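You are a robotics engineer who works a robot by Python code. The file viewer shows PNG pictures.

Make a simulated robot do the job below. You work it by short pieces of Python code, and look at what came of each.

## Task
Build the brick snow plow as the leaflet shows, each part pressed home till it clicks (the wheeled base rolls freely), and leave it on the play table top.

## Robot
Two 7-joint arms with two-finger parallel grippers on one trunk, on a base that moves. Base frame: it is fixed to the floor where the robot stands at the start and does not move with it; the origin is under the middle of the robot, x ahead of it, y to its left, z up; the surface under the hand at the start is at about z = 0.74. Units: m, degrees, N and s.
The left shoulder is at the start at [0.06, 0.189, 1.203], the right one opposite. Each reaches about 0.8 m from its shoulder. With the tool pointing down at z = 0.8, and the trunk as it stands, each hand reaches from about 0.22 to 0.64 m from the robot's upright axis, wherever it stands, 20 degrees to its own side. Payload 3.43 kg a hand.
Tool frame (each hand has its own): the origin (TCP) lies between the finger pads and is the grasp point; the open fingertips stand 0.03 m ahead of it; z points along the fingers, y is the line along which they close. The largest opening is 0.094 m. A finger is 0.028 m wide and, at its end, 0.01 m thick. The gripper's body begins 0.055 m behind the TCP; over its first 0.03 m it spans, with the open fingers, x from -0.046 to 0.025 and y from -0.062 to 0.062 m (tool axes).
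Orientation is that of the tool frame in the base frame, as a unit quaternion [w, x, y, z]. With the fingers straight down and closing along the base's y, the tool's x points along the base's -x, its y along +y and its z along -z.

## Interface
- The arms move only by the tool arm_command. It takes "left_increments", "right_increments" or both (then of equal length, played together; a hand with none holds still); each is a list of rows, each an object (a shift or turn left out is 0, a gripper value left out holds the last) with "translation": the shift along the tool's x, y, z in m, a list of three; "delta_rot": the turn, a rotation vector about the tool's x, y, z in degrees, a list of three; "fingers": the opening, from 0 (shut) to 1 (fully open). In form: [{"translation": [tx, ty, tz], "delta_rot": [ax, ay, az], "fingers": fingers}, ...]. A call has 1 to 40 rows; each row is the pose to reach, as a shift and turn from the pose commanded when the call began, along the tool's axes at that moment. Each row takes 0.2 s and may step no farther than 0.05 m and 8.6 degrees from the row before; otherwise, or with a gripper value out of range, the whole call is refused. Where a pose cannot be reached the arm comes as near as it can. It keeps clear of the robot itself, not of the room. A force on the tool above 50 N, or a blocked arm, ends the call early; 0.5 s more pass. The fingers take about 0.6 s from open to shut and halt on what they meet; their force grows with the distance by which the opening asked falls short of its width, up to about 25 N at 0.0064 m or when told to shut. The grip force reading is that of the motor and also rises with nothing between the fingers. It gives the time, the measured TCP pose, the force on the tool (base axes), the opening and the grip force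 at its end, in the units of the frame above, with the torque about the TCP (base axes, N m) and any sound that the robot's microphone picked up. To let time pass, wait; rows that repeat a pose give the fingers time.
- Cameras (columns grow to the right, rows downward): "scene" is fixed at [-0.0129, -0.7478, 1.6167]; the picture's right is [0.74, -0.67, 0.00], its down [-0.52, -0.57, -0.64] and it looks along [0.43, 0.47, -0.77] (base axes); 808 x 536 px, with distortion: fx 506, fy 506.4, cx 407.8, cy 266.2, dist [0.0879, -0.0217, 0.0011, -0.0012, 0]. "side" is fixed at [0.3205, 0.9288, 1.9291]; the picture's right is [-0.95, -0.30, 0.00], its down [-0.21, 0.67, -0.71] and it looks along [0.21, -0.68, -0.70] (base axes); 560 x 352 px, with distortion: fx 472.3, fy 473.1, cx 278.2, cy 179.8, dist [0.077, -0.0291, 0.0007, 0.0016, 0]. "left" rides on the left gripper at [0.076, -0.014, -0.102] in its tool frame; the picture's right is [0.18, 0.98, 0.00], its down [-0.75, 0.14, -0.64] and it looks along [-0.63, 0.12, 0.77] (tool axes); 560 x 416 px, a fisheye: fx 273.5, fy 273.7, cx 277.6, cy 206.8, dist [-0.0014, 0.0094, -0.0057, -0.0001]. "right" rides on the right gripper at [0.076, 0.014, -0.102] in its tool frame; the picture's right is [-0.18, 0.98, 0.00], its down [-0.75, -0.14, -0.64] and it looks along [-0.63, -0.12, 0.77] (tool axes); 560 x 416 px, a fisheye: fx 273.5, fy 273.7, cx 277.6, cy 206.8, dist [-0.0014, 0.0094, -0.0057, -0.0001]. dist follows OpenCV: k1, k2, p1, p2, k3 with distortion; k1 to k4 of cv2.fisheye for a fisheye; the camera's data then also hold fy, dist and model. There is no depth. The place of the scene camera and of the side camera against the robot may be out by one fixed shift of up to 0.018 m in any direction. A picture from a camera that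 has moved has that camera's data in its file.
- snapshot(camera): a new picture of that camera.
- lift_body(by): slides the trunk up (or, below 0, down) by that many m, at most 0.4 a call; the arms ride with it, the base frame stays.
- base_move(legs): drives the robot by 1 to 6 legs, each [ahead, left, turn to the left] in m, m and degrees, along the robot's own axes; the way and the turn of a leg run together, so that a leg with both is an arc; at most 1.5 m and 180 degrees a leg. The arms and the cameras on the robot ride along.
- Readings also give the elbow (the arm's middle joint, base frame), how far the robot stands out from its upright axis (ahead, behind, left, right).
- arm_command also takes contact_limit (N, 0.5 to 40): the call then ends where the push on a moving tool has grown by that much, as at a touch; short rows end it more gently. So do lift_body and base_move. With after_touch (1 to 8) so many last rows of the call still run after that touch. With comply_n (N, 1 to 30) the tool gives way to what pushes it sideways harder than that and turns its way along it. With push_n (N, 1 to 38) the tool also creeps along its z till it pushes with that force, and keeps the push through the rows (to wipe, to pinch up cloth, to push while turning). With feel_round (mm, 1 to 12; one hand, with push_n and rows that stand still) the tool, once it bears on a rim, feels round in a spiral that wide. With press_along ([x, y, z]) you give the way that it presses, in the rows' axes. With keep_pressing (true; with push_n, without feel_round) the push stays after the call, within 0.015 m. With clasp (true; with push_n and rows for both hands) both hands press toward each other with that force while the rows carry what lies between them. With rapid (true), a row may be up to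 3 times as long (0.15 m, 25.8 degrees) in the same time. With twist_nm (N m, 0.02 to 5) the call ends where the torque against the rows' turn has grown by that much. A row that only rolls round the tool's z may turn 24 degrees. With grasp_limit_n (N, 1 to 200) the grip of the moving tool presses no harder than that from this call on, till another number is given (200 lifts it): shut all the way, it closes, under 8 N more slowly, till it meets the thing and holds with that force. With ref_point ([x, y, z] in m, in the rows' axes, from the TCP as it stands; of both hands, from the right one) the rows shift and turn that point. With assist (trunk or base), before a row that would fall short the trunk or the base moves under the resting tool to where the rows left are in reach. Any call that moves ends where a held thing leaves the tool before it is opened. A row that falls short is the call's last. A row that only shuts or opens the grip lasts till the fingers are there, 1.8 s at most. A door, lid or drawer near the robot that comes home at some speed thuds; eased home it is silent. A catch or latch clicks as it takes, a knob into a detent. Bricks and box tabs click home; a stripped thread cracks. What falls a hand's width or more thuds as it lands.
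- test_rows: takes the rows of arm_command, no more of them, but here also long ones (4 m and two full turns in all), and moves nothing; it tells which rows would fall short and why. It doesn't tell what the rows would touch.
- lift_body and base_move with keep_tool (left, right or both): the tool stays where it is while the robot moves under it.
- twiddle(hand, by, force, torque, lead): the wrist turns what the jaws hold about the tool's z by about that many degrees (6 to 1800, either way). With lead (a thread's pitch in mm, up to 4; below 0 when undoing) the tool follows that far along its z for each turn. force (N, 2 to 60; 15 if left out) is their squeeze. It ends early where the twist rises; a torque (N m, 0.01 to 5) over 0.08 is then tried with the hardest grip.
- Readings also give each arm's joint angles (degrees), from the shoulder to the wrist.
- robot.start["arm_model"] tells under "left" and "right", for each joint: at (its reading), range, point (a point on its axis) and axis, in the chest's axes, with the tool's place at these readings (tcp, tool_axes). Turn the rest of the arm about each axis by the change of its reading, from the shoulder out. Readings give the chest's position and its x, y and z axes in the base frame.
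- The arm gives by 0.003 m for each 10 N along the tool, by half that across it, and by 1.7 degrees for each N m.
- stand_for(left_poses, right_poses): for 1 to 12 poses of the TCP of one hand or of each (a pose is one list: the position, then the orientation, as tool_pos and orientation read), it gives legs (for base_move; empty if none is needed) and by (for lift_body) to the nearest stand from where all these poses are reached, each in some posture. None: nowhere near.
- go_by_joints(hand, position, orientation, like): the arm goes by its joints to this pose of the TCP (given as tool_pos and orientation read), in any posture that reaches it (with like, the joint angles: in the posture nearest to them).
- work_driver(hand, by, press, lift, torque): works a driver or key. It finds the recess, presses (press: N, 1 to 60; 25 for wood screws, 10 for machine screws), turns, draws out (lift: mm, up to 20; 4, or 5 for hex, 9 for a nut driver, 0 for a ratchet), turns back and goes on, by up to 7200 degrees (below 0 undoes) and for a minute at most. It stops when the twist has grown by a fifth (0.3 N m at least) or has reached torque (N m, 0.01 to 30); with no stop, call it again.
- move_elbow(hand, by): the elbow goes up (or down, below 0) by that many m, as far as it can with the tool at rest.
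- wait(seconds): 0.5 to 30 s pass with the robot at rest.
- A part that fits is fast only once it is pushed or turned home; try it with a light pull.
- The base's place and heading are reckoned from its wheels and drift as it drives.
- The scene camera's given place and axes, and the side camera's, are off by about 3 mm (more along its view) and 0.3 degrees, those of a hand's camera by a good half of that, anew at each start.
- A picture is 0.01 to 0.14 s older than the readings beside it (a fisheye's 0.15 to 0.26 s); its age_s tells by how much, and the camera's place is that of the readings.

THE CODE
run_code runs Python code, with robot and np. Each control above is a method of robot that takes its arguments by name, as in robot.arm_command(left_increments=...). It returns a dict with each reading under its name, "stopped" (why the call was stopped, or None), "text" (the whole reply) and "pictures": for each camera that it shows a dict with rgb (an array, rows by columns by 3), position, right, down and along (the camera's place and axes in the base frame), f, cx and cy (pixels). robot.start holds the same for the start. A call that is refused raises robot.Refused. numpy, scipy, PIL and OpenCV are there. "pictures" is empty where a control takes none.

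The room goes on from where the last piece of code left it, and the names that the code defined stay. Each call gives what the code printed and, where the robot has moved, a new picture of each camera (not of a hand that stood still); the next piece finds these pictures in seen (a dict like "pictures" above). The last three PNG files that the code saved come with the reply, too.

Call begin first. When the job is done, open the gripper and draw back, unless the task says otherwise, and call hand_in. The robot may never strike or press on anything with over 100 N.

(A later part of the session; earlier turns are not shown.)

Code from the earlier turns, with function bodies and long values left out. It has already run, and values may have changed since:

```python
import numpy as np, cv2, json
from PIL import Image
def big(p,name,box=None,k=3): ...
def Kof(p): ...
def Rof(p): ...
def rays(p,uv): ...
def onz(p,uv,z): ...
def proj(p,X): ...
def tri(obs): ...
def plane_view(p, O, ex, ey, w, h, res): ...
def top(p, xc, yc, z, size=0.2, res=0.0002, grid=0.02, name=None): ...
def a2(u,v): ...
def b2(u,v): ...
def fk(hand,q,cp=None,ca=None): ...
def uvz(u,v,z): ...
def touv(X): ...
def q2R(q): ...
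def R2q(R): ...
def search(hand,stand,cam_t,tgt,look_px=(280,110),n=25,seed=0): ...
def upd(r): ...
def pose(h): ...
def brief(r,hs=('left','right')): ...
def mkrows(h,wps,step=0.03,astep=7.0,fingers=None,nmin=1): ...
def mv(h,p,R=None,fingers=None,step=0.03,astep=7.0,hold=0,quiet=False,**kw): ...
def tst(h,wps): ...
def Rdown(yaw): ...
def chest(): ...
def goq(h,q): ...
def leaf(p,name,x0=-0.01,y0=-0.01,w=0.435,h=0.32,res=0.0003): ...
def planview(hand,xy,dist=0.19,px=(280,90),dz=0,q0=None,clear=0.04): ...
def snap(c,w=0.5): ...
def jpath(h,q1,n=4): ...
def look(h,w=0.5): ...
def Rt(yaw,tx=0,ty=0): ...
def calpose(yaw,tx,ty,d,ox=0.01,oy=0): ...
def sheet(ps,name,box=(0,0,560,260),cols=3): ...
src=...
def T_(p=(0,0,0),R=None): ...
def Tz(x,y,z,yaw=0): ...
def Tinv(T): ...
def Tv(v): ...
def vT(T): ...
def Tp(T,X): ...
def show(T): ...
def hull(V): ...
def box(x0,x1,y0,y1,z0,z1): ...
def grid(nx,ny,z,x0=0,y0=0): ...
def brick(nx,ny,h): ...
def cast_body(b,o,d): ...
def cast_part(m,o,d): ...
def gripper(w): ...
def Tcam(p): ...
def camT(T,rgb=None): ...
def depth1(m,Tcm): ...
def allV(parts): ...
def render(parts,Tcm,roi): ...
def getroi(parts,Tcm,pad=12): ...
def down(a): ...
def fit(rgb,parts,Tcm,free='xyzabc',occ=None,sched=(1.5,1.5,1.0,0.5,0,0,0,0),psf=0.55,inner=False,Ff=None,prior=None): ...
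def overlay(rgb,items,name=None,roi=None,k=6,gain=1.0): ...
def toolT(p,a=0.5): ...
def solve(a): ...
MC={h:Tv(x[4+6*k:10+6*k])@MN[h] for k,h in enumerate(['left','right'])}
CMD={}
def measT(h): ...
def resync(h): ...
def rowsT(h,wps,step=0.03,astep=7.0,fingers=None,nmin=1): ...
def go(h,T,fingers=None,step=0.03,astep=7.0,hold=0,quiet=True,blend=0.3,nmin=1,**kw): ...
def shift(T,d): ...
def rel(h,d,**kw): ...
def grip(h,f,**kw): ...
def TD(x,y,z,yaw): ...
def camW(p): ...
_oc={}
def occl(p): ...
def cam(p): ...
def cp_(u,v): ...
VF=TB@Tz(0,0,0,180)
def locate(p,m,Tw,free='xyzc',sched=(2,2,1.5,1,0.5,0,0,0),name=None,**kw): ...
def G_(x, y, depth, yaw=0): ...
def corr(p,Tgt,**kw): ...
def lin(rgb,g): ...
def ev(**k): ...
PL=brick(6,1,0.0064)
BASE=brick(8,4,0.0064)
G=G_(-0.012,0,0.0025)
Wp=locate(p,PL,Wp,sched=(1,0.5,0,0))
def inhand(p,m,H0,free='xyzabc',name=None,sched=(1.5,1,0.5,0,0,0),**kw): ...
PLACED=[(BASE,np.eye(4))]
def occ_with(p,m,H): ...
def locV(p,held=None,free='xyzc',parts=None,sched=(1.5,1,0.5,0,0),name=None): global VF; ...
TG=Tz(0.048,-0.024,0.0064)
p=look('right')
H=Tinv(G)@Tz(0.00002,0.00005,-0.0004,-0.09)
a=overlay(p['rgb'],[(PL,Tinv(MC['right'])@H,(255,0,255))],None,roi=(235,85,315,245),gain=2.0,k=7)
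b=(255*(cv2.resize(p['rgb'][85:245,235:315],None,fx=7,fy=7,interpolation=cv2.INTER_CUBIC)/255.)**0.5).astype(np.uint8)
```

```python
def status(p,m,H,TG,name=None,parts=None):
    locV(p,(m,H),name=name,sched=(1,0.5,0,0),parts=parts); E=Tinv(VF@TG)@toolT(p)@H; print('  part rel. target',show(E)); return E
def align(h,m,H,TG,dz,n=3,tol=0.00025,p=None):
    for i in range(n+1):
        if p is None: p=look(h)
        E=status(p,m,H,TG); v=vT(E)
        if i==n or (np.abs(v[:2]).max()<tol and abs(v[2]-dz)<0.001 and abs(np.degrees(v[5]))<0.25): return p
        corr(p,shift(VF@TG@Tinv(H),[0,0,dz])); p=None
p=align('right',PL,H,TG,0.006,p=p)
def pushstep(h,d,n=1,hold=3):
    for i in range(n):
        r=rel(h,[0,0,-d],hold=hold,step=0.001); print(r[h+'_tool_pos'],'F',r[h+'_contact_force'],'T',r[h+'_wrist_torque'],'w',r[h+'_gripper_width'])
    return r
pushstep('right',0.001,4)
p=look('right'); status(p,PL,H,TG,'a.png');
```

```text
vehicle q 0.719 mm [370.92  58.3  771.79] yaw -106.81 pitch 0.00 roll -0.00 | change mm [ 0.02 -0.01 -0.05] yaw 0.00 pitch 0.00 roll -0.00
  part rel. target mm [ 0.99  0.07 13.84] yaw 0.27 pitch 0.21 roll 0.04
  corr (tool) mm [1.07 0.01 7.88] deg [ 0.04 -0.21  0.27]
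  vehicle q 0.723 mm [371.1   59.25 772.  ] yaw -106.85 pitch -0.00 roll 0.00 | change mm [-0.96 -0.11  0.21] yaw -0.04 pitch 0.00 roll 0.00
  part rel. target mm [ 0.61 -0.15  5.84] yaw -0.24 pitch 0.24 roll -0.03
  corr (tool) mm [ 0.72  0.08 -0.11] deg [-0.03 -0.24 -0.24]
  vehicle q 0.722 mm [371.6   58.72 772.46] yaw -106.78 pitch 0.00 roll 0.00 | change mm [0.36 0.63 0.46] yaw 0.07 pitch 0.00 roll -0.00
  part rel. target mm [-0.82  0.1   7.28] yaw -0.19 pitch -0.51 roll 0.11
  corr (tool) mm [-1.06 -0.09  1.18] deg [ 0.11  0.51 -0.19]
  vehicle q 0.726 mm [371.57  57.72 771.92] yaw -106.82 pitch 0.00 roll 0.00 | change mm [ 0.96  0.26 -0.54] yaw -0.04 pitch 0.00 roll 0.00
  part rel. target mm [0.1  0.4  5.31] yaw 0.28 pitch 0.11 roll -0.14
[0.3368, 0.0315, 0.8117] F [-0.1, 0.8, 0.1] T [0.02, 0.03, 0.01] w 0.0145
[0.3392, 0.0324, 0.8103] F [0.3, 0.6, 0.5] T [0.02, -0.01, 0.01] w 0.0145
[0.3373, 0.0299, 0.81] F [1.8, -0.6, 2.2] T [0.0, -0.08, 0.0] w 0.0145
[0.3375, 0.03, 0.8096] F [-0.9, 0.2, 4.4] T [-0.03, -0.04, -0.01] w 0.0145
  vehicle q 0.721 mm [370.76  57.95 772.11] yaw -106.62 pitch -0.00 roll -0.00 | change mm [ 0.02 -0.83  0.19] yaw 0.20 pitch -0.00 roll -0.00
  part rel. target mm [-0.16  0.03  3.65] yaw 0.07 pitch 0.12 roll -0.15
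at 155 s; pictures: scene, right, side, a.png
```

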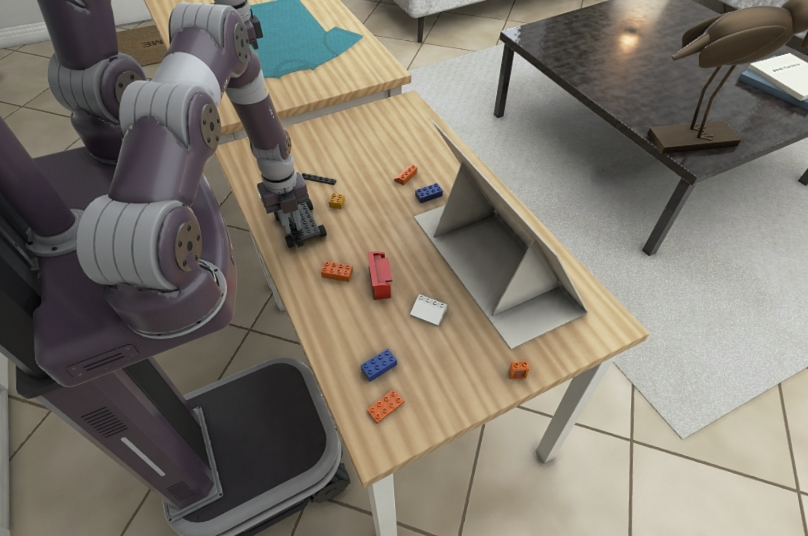

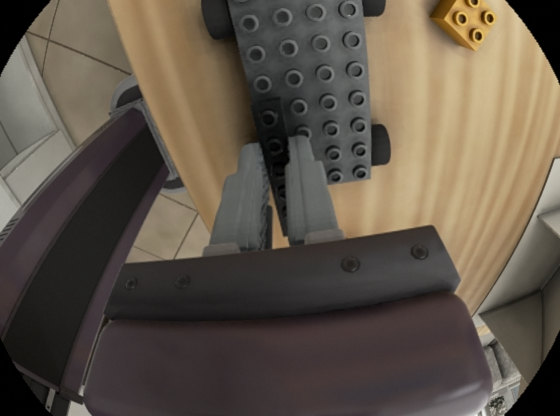

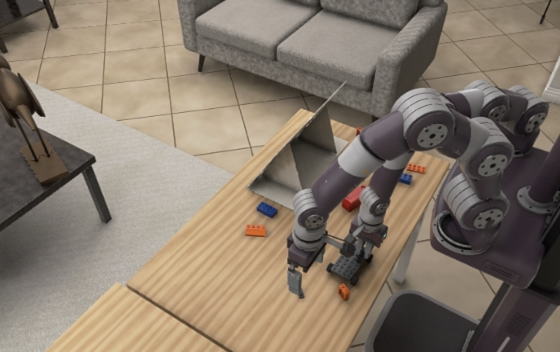

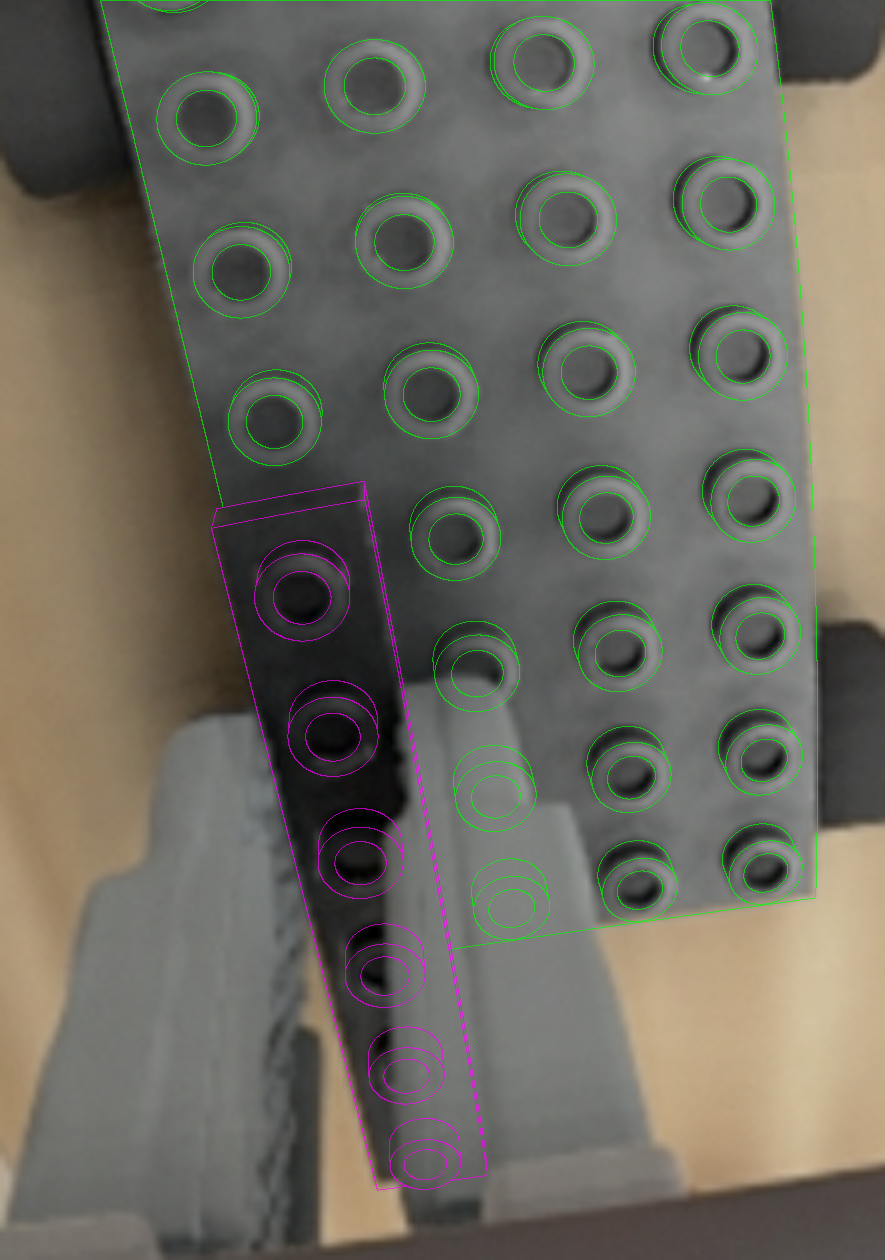

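```python
def clicked(r): return 'click' in r['text'].lower()
for i in range(5):
    r=pushstep('right',0.001)
    if clicked(r): break
p=look('right'); status(p,PL,H,TG,'a.png');
```

```text
[0.3375, 0.0301, 0.8096] F [0.3, 0.2, 4.7] T [0.0, -0.06, 0.0] w 0.0145
[0.339, 0.032, 0.8088] F [-1.4, 0.8, 8.1] T [0.06, 0.02, -0.04] w 0.0145
[0.3392, 0.033, 0.8071] F [1.0, 0.5, 9.9] T [0.05, -0.06, -0.02] w 0.0145
OFF right [ 2.2  0.6 -3.5] [0.1 0.  0. ]
t 159.3 stopped None
  right [0.3394, 0.0335, 0.8069] [-0.002, 0.801, 0.599, 0.0] F [-0.9, 0.8, 11.1] T [0.06, 0.03, -0.02] w 0.0145 g 25.1
  > right joints allow a turn about the tool's z of: [20.0, -320.0]
[0.3394, 0.0335, 0.8069] F [-0.9, 0.8, 11.1] T [0.06, 0.03, -0.02] w 0.0145
OFF right [ 1.3 -0.3 -4.9] [0.1 0.  0. ]
t 160.4 stopped None
  right [0.3383, 0.0329, 0.8073] [-0.002, 0.801, 0.599, 0.0] F [0.7, -0.5, 10.1] T [0.02, -0.02, 0.01] w 0.0145 g 25.0
  > right joints allow a turn about the tool's z of: [20.0, -320.0]
  > heard: click
[0.3383, 0.0329, 0.8073] F [0.7, -0.5, 10.1] T [0.02, -0.02, 0.01] w 0.0145
  vehicle q 0.172 mm [370.98  59.   773.81] yaw -106.63 pitch -0.00 roll -0.00 | change mm [-1.07 -0.1   1.7 ] yaw -0.01 pitch -0.00 roll -0.00
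  part rel. target mm [-3.55  1.1  -1.52] yaw 0.07 pitch 0.14 roll -0.12
at 161 s; pictures: scene, right, side, a.png
```

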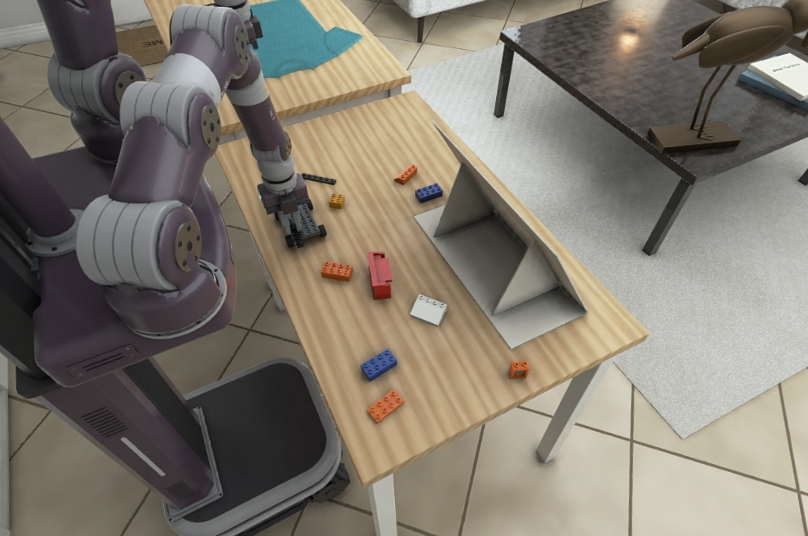

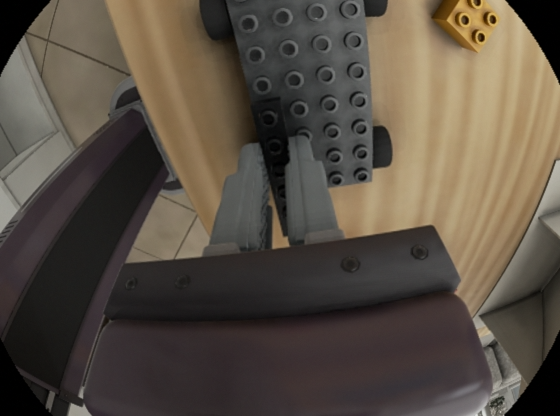

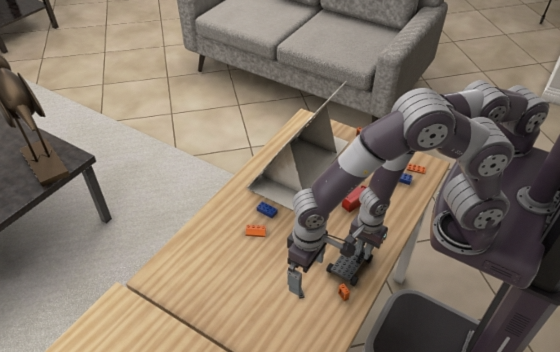

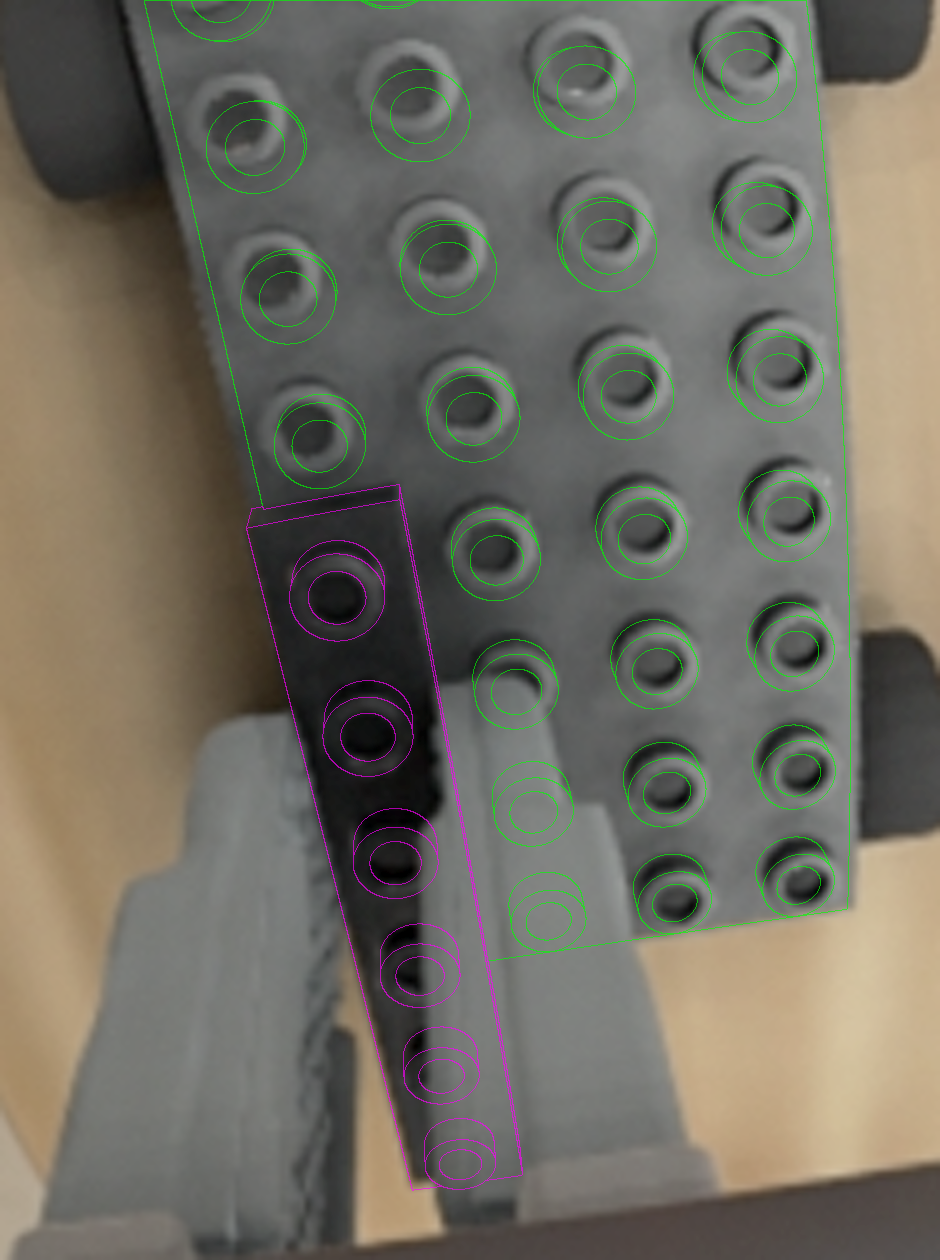

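```python
VF=toolT(p)@H@Tinv(TG); status(p,PL,H,TG)
pushstep('right',0.001,2)
p=look('right'); VF=toolT(p)@H@Tinv(TG); status(p,PL,H,TG)
def unload(h):
    for i in range(4):
        f=upd(robot.wait(seconds=0.5))[h+'_contact_force'][2]
        if f<2.5: break
        rel(h,[0,0,(f-1.0)*0.00028],step=0.002,hold=1)
    print('unloaded',f)
unload('right')
grip('right',0.30)
rel('right',[0,0,0.04],step=0.01,fingers=0.30)
grip('right',1.0)
p=look('right'); locV(p,sched=(2,1.5,1,0.5,0,0),parts=PLACED+[(PL,TG)],name='a.png')
def checkpart(p,m,TG,free='xyzbc',name=None):
    C=camW(p); T,info=fit(p['rgb'],m,Tinv(C)@VF@TG,free,occl(p),sched=(0.5,0,0,0),inner=True)
    print('  part vs. plan q',info['q'],show(Tinv(VF@TG)@C@T))
checkpart(p,PL,TG)
```

```text
vehicle q 0.731 mm [371.39  60.02 772.19] yaw -106.57 pitch 0.14 roll -0.12 | change mm [ 0.14 -0.   -0.45] yaw -0.02 pitch 0.00 roll -0.00
  part rel. target mm [-0.13  0.02  0.45] yaw 0.02 pitch 0.00 roll 0.00
OFF right [ 1.6 -0.3 -5.8] [0.1 0.  0. ]
t 162.0 stopped None
  right [0.3384, 0.0332, 0.8072] [-0.002, 0.801, 0.599, 0.0] F [0.2, 0.0, 13.5] T [-0.03, 0.01, 0.02] w 0.0145 g 25.0
  > right joints allow a turn about the tool's z of: [20.0, -320.0]
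[0.3384, 0.0332, 0.8072] F [0.2, 0.0, 13.5] T [-0.03, 0.01, 0.02] w 0.0145
OFF right [ 1.6 -0.4 -6.7] [-0.   0.1  0. ]
t 163.2 stopped None
  right [0.3383, 0.0332, 0.8071] [-0.002, 0.801, 0.599, 0.001] F [0.3, 0.9, 16.0] T [-0.03, 0.0, -0.01] w 0.0145 g 25.1
  > right joints allow a turn about the tool's z of: [20.0, -320.0]
[0.3383, 0.0332, 0.8071] F [0.3, 0.9, 16.0] T [-0.03, 0.0, -0.01] w 0.0145
  vehicle q 0.733 mm [371.47  60.35 772.17] yaw -106.57 pitch 0.19 roll -0.07 | change mm [ 0.15 -0.   -0.35] yaw -0.02 pitch 0.00 roll 0.00
  part rel. target mm [-0.14  0.02  0.35] yaw 0.02 pitch 0.00 roll -0.00
unloaded 3.1
  vehicle q 0.65 mm [371.53  58.61 771.31] yaw -106.48 pitch 0.19 roll -0.07 | change mm [ 1.65  0.55 -0.86] yaw 0.08 pitch -0.00 roll -0.00
  part vs. plan q 0.689 mm [-0.59  0.1   1.14] yaw 0.00 pitch 0.67 roll 0.00
at 172 s; pictures: scene, right, side, a.png
```

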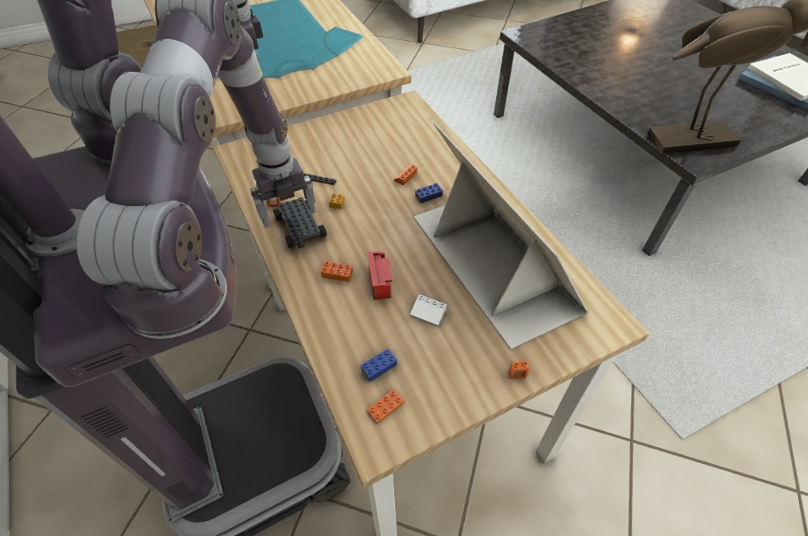

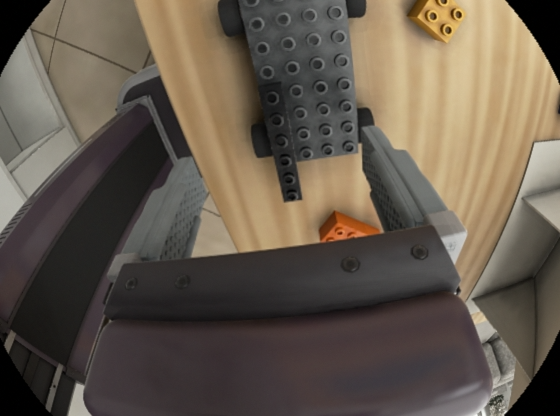

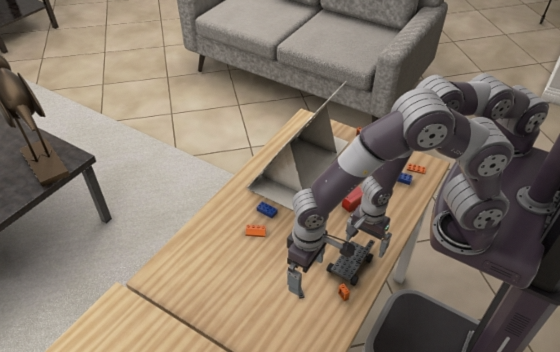

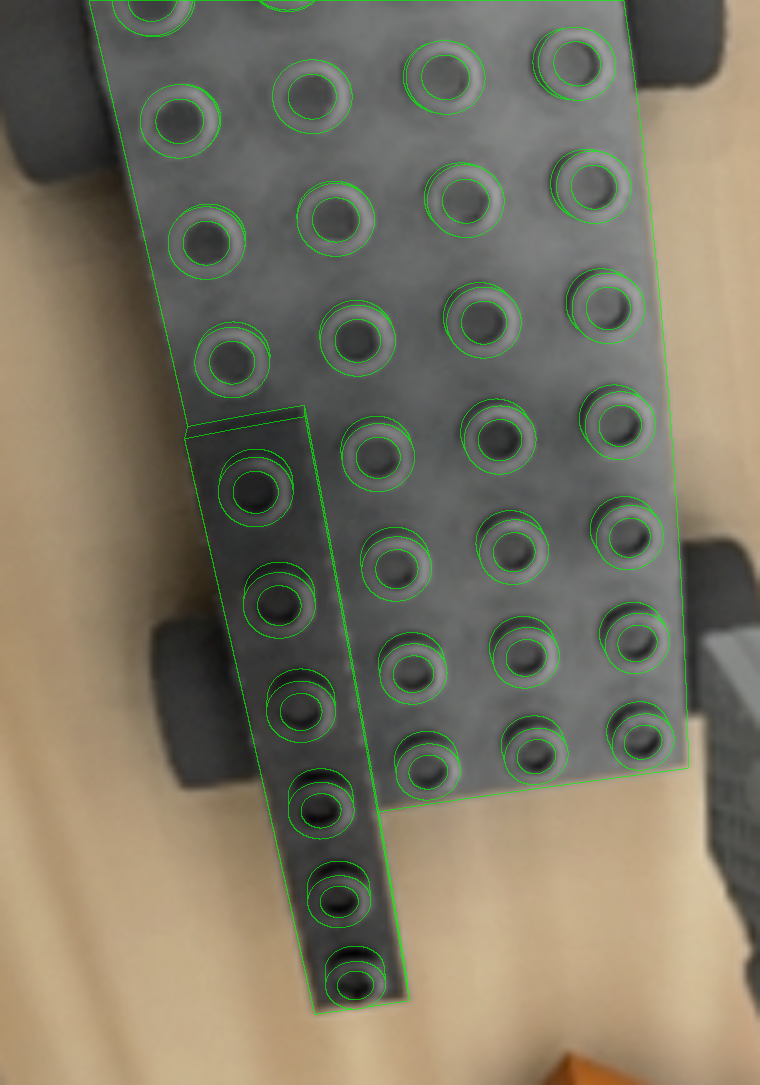

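```python
def level(T,z=None):
    return Tz(T[0,3],T[1,3],T[2,3] if z is None else z,np.degrees(np.arctan2(T[1,0],T[0,0])))
VF=level(VF,0.772); PLACED.append((PL,TG))
def corr(p,Tgt,**kw):
    h=p['hand']; v=vT(Tinv(toolT(p))@Tgt)
    # the tilt reading is noisy: only mend what is clearly off
    t=np.degrees(np.hypot(v[3],v[4])); v[3:5]*=max(0,t-0.25)/max(t,1e-6)
    print('  corr (tool) mm',(v[:3]*1000).round(2),'deg',np.degrees(v[3:]).round(2))
    kw.setdefault('blend',0); kw.setdefault('step',0.01); return go(h,CMD[h]@Tv(v),**kw)
go('right',[shift(CMD['right'],[0,0,0.08]),TD(0.30,-0.33,0.98,-40)])
resync('left')
go('left',[TD(0.49,0.19,0.90,-58),TD(0.497,0.18,0.83,-58)],fingers=0.5)
p=look('left')
top(cam(p),0.50,0.17,0.7464,(0.12,0.16),0.0002,0.02,'a.png')
Wp=locate(p,PL,Tz(0.503,0.172,0.7464,-58.4),name='b.png')
```

```text
fit q 0.645 mm [504.75 169.3  747.18] yaw -57.99 pitch 0.00 roll -0.00 | moved 3.3
at 179 s; pictures: scene, right, left, side, a.png, b.png
```

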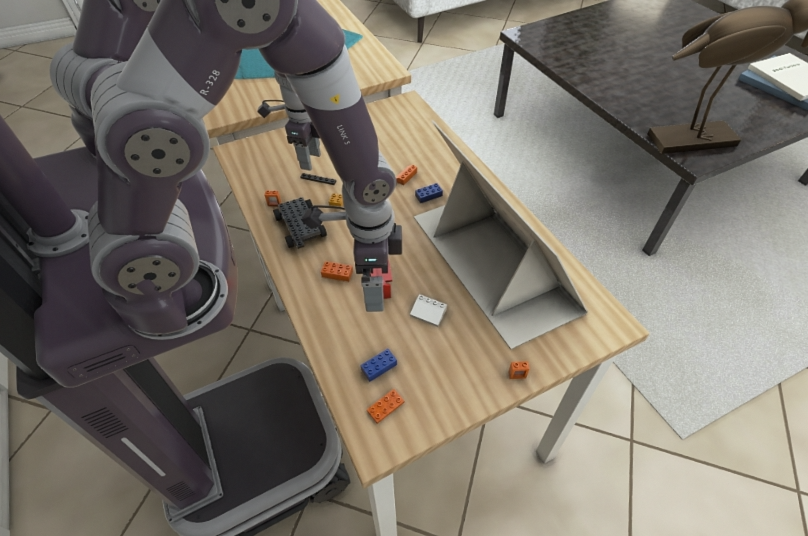

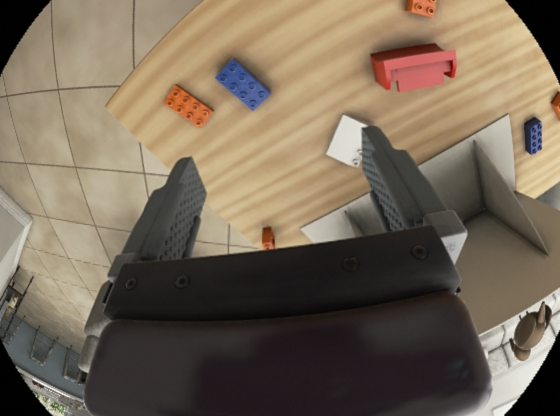

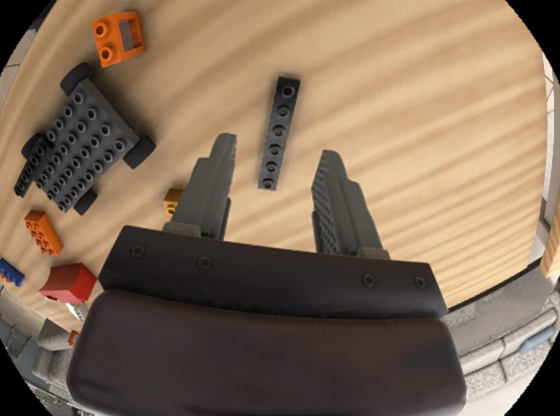

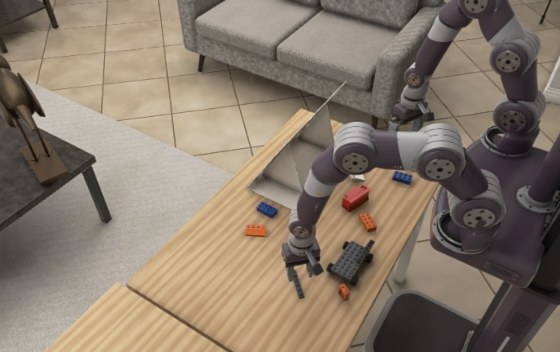

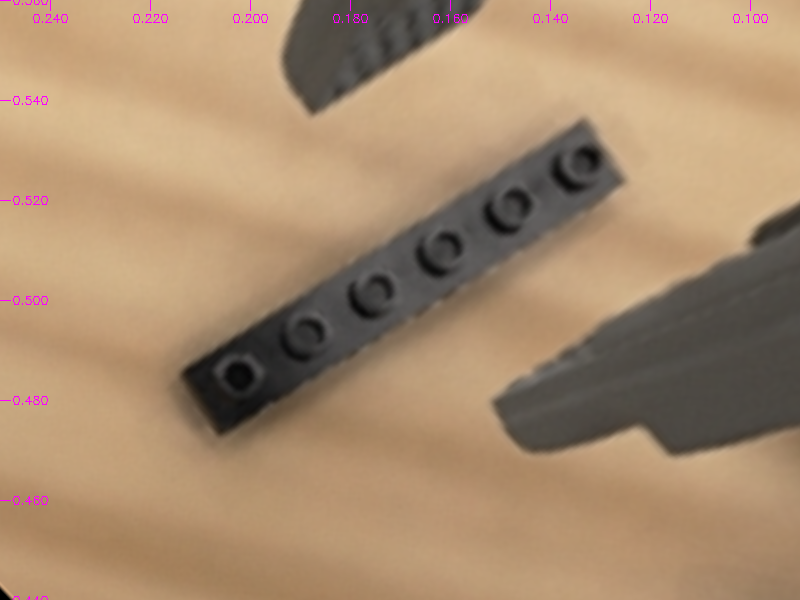

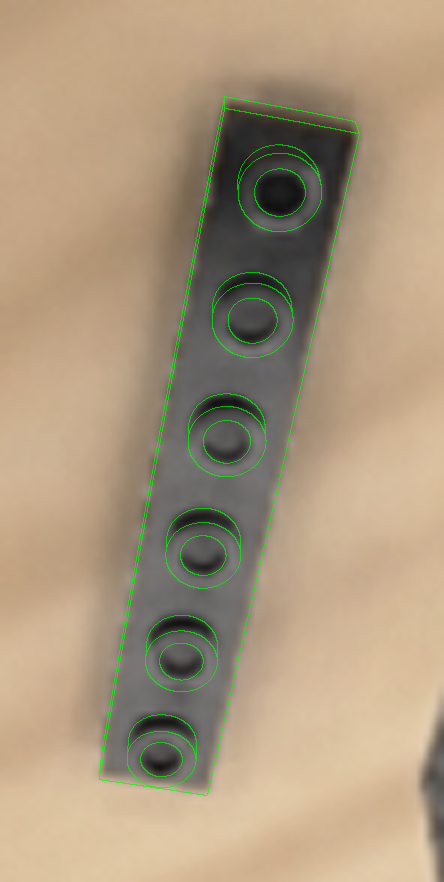

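```python
def approach(h,m,Wp,G,f,dz=0.012,name=None,n=2):
    go(h,shift(Wp@G,[0,0,dz]),fingers=f,step=0.015)
    p=look(h); Wp=locate(p,m,Wp,sched=(1.5,1,0.5,0,0))
    for i in range(n):
        corr(p,Wp@G)
        p=look(h); Wp=locate(p,m,Wp,sched=(1.5,1,0.5,0,0),name=name); v=vT(Tinv(Wp@G)@toolT(p))
        print('  tool vs. grasp',show(Tinv(Wp@G)@toolT(p)),'TCP',toolT(p)[:3,3])
        if np.abs(v[:3]).max()<0.0006: break
    return p,Wp
G=G_(-0.012,0,0.0026)
p,Wp=approach('left',PL,Wp,G,0.35,name='a.png')
```

```text
fit q 0.675 mm [504.11 169.3  745.9 ] yaw -57.99 pitch 0.00 roll 0.00 | moved 1.4
  corr (tool) mm [ 0.15  0.14 12.65] deg [ 0.   -0.    0.03]
  fit q 0.652 mm [504.17 169.71 745.41] yaw -58.08 pitch 0.00 roll 0.00 | moved 0.6
  tool vs. grasp mm [-0.09 -1.08 -0.05] yaw -0.07 pitch 0.06 roll -0.02 TCP [0.497  0.1792 0.7729]
  corr (tool) mm [0.09 1.08 0.05] deg [ 0.   -0.    0.07]
  fit q 0.642 mm [504.56 169.74 746.08] yaw -58.00 pitch 0.00 roll -0.00 | moved 0.8
  tool vs. grasp mm [-0.21  0.85  0.11] yaw -0.03 pitch 0.05 roll -0.03 TCP [0.499  0.1802 0.7734]
at 182 s; pictures: scene, left, side, a.png
```

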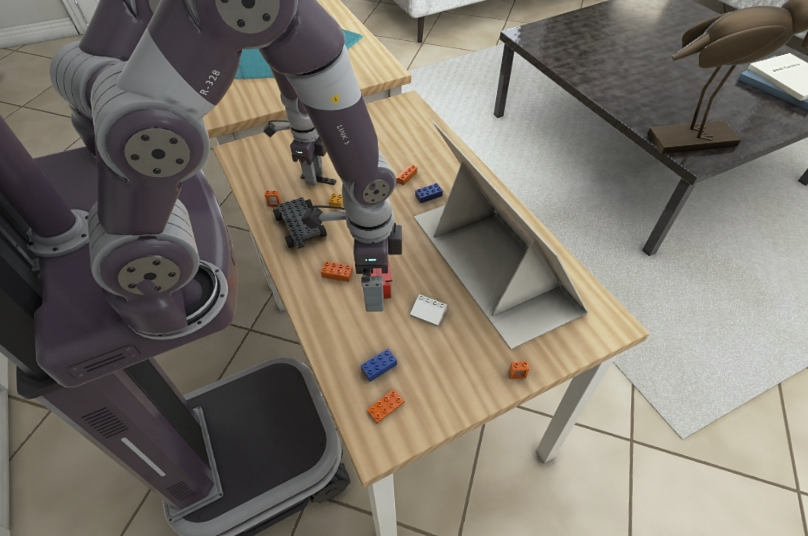

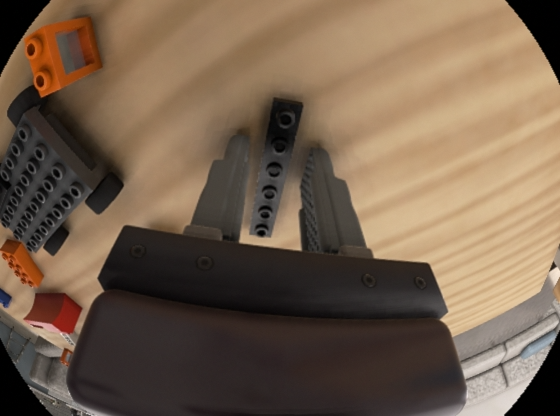

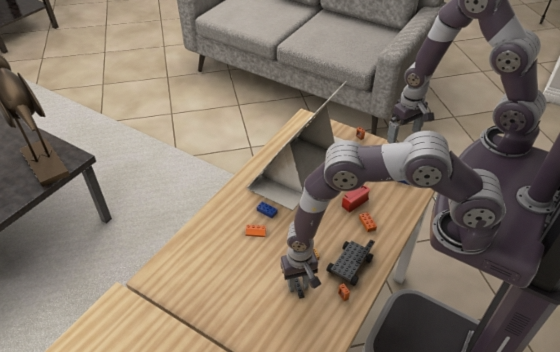

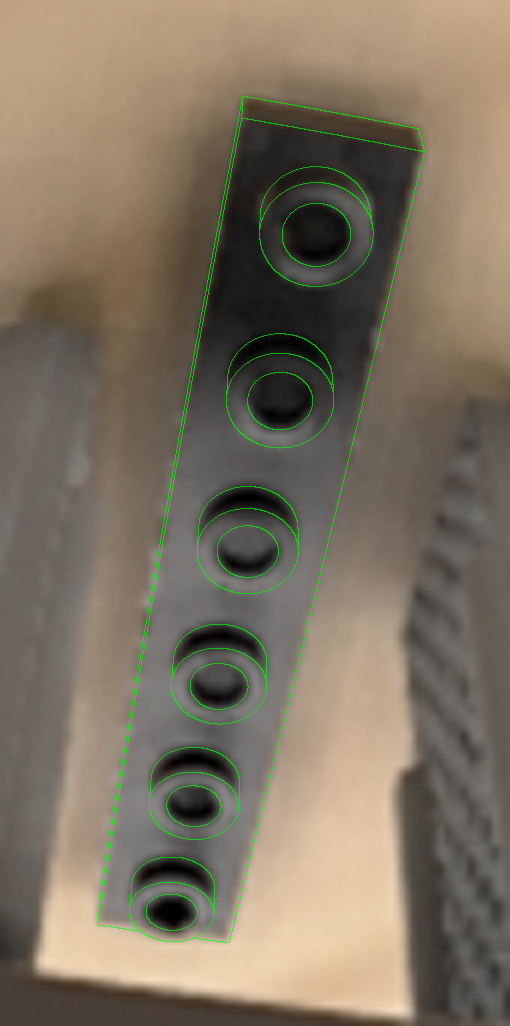

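```python
H0=Tinv(toolT(p))@Wp; H0[1,3]=0
grip('left',0,quiet=False)
rel('left',[0,0,0.03],step=0.01,quiet=False)
p=look('left'); H=inhand(p,PL,H0,'xyzc',name='a.png'); inhand(p,PL,H,'xyzbc'); print(show(G@H))
TG=Tz(0.048,0.024,0.0064)
go('left',[shift(CMD['left'],[0,0,0.05]),shift(VF@TG@Tinv(H),[0,0,0.05])],step=0.02)
go('left',shift(VF@TG@Tinv(H),[0,0,0.014]),step=0.01)
p=look('left'); locV(p,(PL,H),sched=(2,2,1.5,1,0.5,0,0)); status(p,PL,H,TG,'b.png');
```

```text
t 183.0 stopped None
  left [0.4985, 0.1799, 0.773] [0.0, 0.484, 0.875, 0.0] F [0.8, 0.5, -0.4] T [-0.01, -0.01, 0.02] w 0.015 g 25.5
  > left joints allow a turn about the tool's z of: [100.0, -240.0]
t 184.2 stopped None
  left [0.4982, 0.1807, 0.804] [0.0, 0.484, 0.875, 0.0] F [0.6, -0.8, 0.4] T [0.03, 0.01, 0.0] w 0.015 g 24.5
  > left joints allow a turn about the tool's z of: [100.0, -240.0]
  inhand q 0.526 change (part axes): mm [ 0.06 -0.3  -0.38] yaw -0.07 pitch -0.00 roll -0.00
Traceback (most recent call last):
  File "code36", line 5, in <module>
    p=look('left'); H=inhand(p,PL,H0,'xyzc',name='a.png'); inhand(p,PL,H,'xyzbc'); print(show(G@H))
                                                           ~~~~~~^^^^^^^^^^^^^^^^
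  File "code28", line 14, in inhand
    M=MC[p['hand']]; T,info=fit(p['rgb'],m,Tinv(M)@H0,free,occl(p),sched=sched,**kw)
                            ~~~^^^^^^^^^^^^^^^^^^^^^^^^^^^^^^^^^^^^^^^^^^^^^^^^^^^^^
ValueError: need at least one array to stack
at 185 s; pictures: scene, left, side, a.png
```

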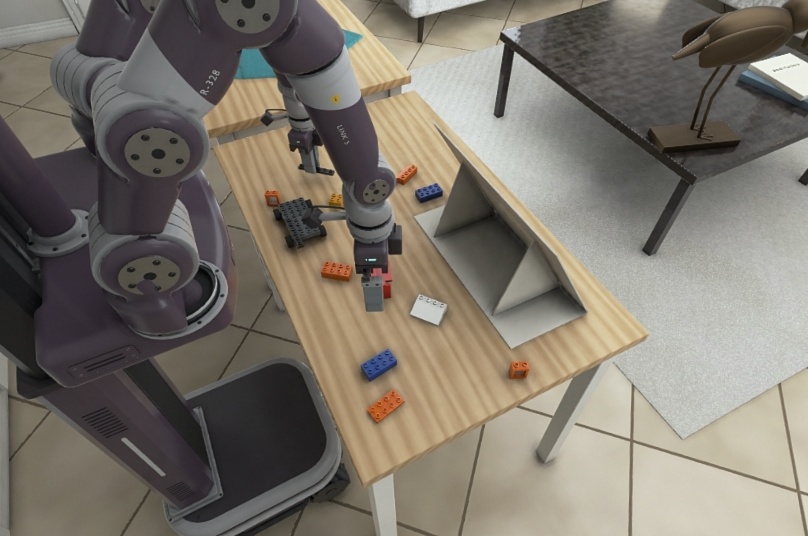

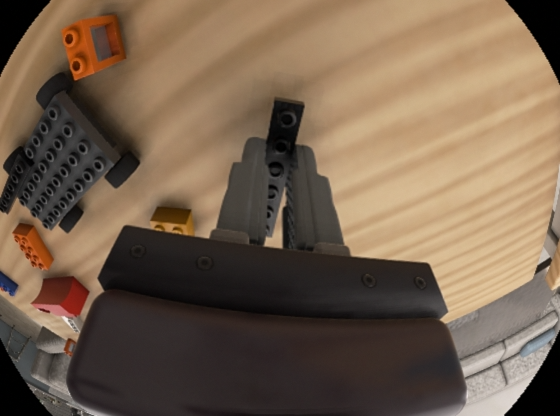

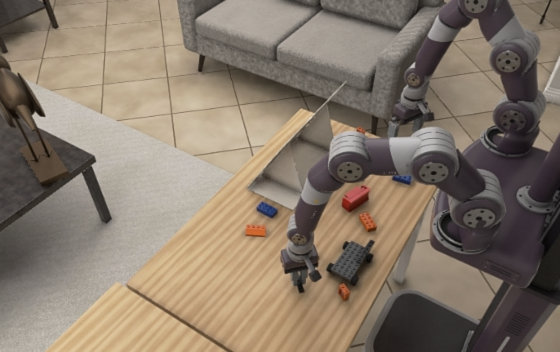

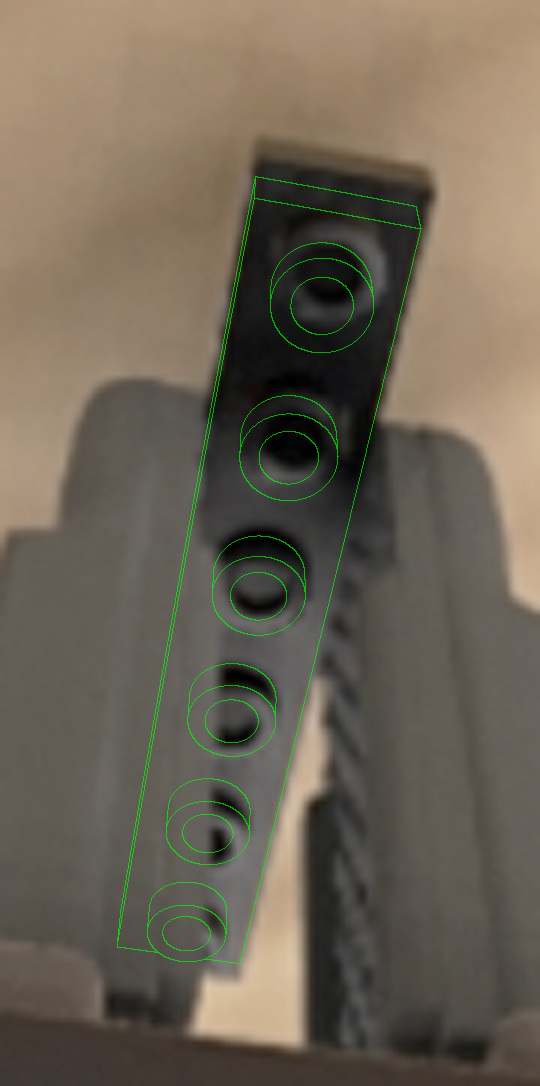

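```python
print(np.linalg.det(H[:3,:3]),np.linalg.det(Wp[:3,:3]))
src=src.replace("Tcm=Fr@Tv(v)@Tinv(Fr)@Tcm","Tcm=ortho(Fr@Tv(v)@Tinv(Fr)@Tcm)").replace("    T0=Tcm.copy()\n","    Tcm=ortho(Tcm)\n")
src=src.replace("PIT=0.016; SH=0.0034; SRO=0.0048; SRI=0.003; SHOLE=0.0034","PIT=0.016; SH=0.004; SRO=0.0047; SRI=0.00285; SHOLE=0.004\ndef ortho(T):\n    u,_,vt=np.linalg.svd(T[:3,:3]); return T_(T[:3,3],u@vt)").replace("GAP=0.0001","GAP=0.00025")
open('vis.py','w').write(src); exec(src)
H=inhand(p,PL,Tinv(G),'xyzc',name='a.png'); inhand(p,PL,H,'xyzbc')
TG=Tz(0.048,0.024,0.0064)
for h in CMD: CMD[h]=ortho(CMD[h])
go('left',[shift(CMD['left'],[0,0,0.05]),shift(VF@TG@Tinv(H),[0,0,0.05])],step=0.02)
go('left',shift(VF@TG@Tinv(H),[0,0,0.014]),step=0.01)
p=look('left'); locV(p,(PL,H),sched=(2,2,1.5,1,0.5,0,0)); status(p,PL,H,TG,'b.png');
```

```text
1.257108397821542 1.0003139232844924
  inhand q 0.678 change (part axes): mm [-0.52 -0.37  0.1 ] yaw -0.03 pitch 0.00 roll 0.00
  inhand q 0.682 change (part axes): mm [ 0.24  0.06 -0.39] yaw -0.06 pitch -0.53 roll -0.00
  vehicle q 0.571 mm [371.26  57.69 771.67] yaw -106.44 pitch 0.00 roll 0.00 | change mm [ 0.96  0.01 -0.33] yaw 0.05 pitch 0.00 roll 0.00
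  vehicle q 0.571 mm [371.26  57.69 771.67] yaw -106.44 pitch 0.00 roll 0.00 | change mm [-0.  0.  0.] yaw 0.00 pitch 0.00 roll -0.00
  part rel. target mm [-1.44 -0.19 13.4 ] yaw 0.10 pitch 0.11 roll -0.05
at 190 s; pictures: scene, left, side, a.png, b.png
```

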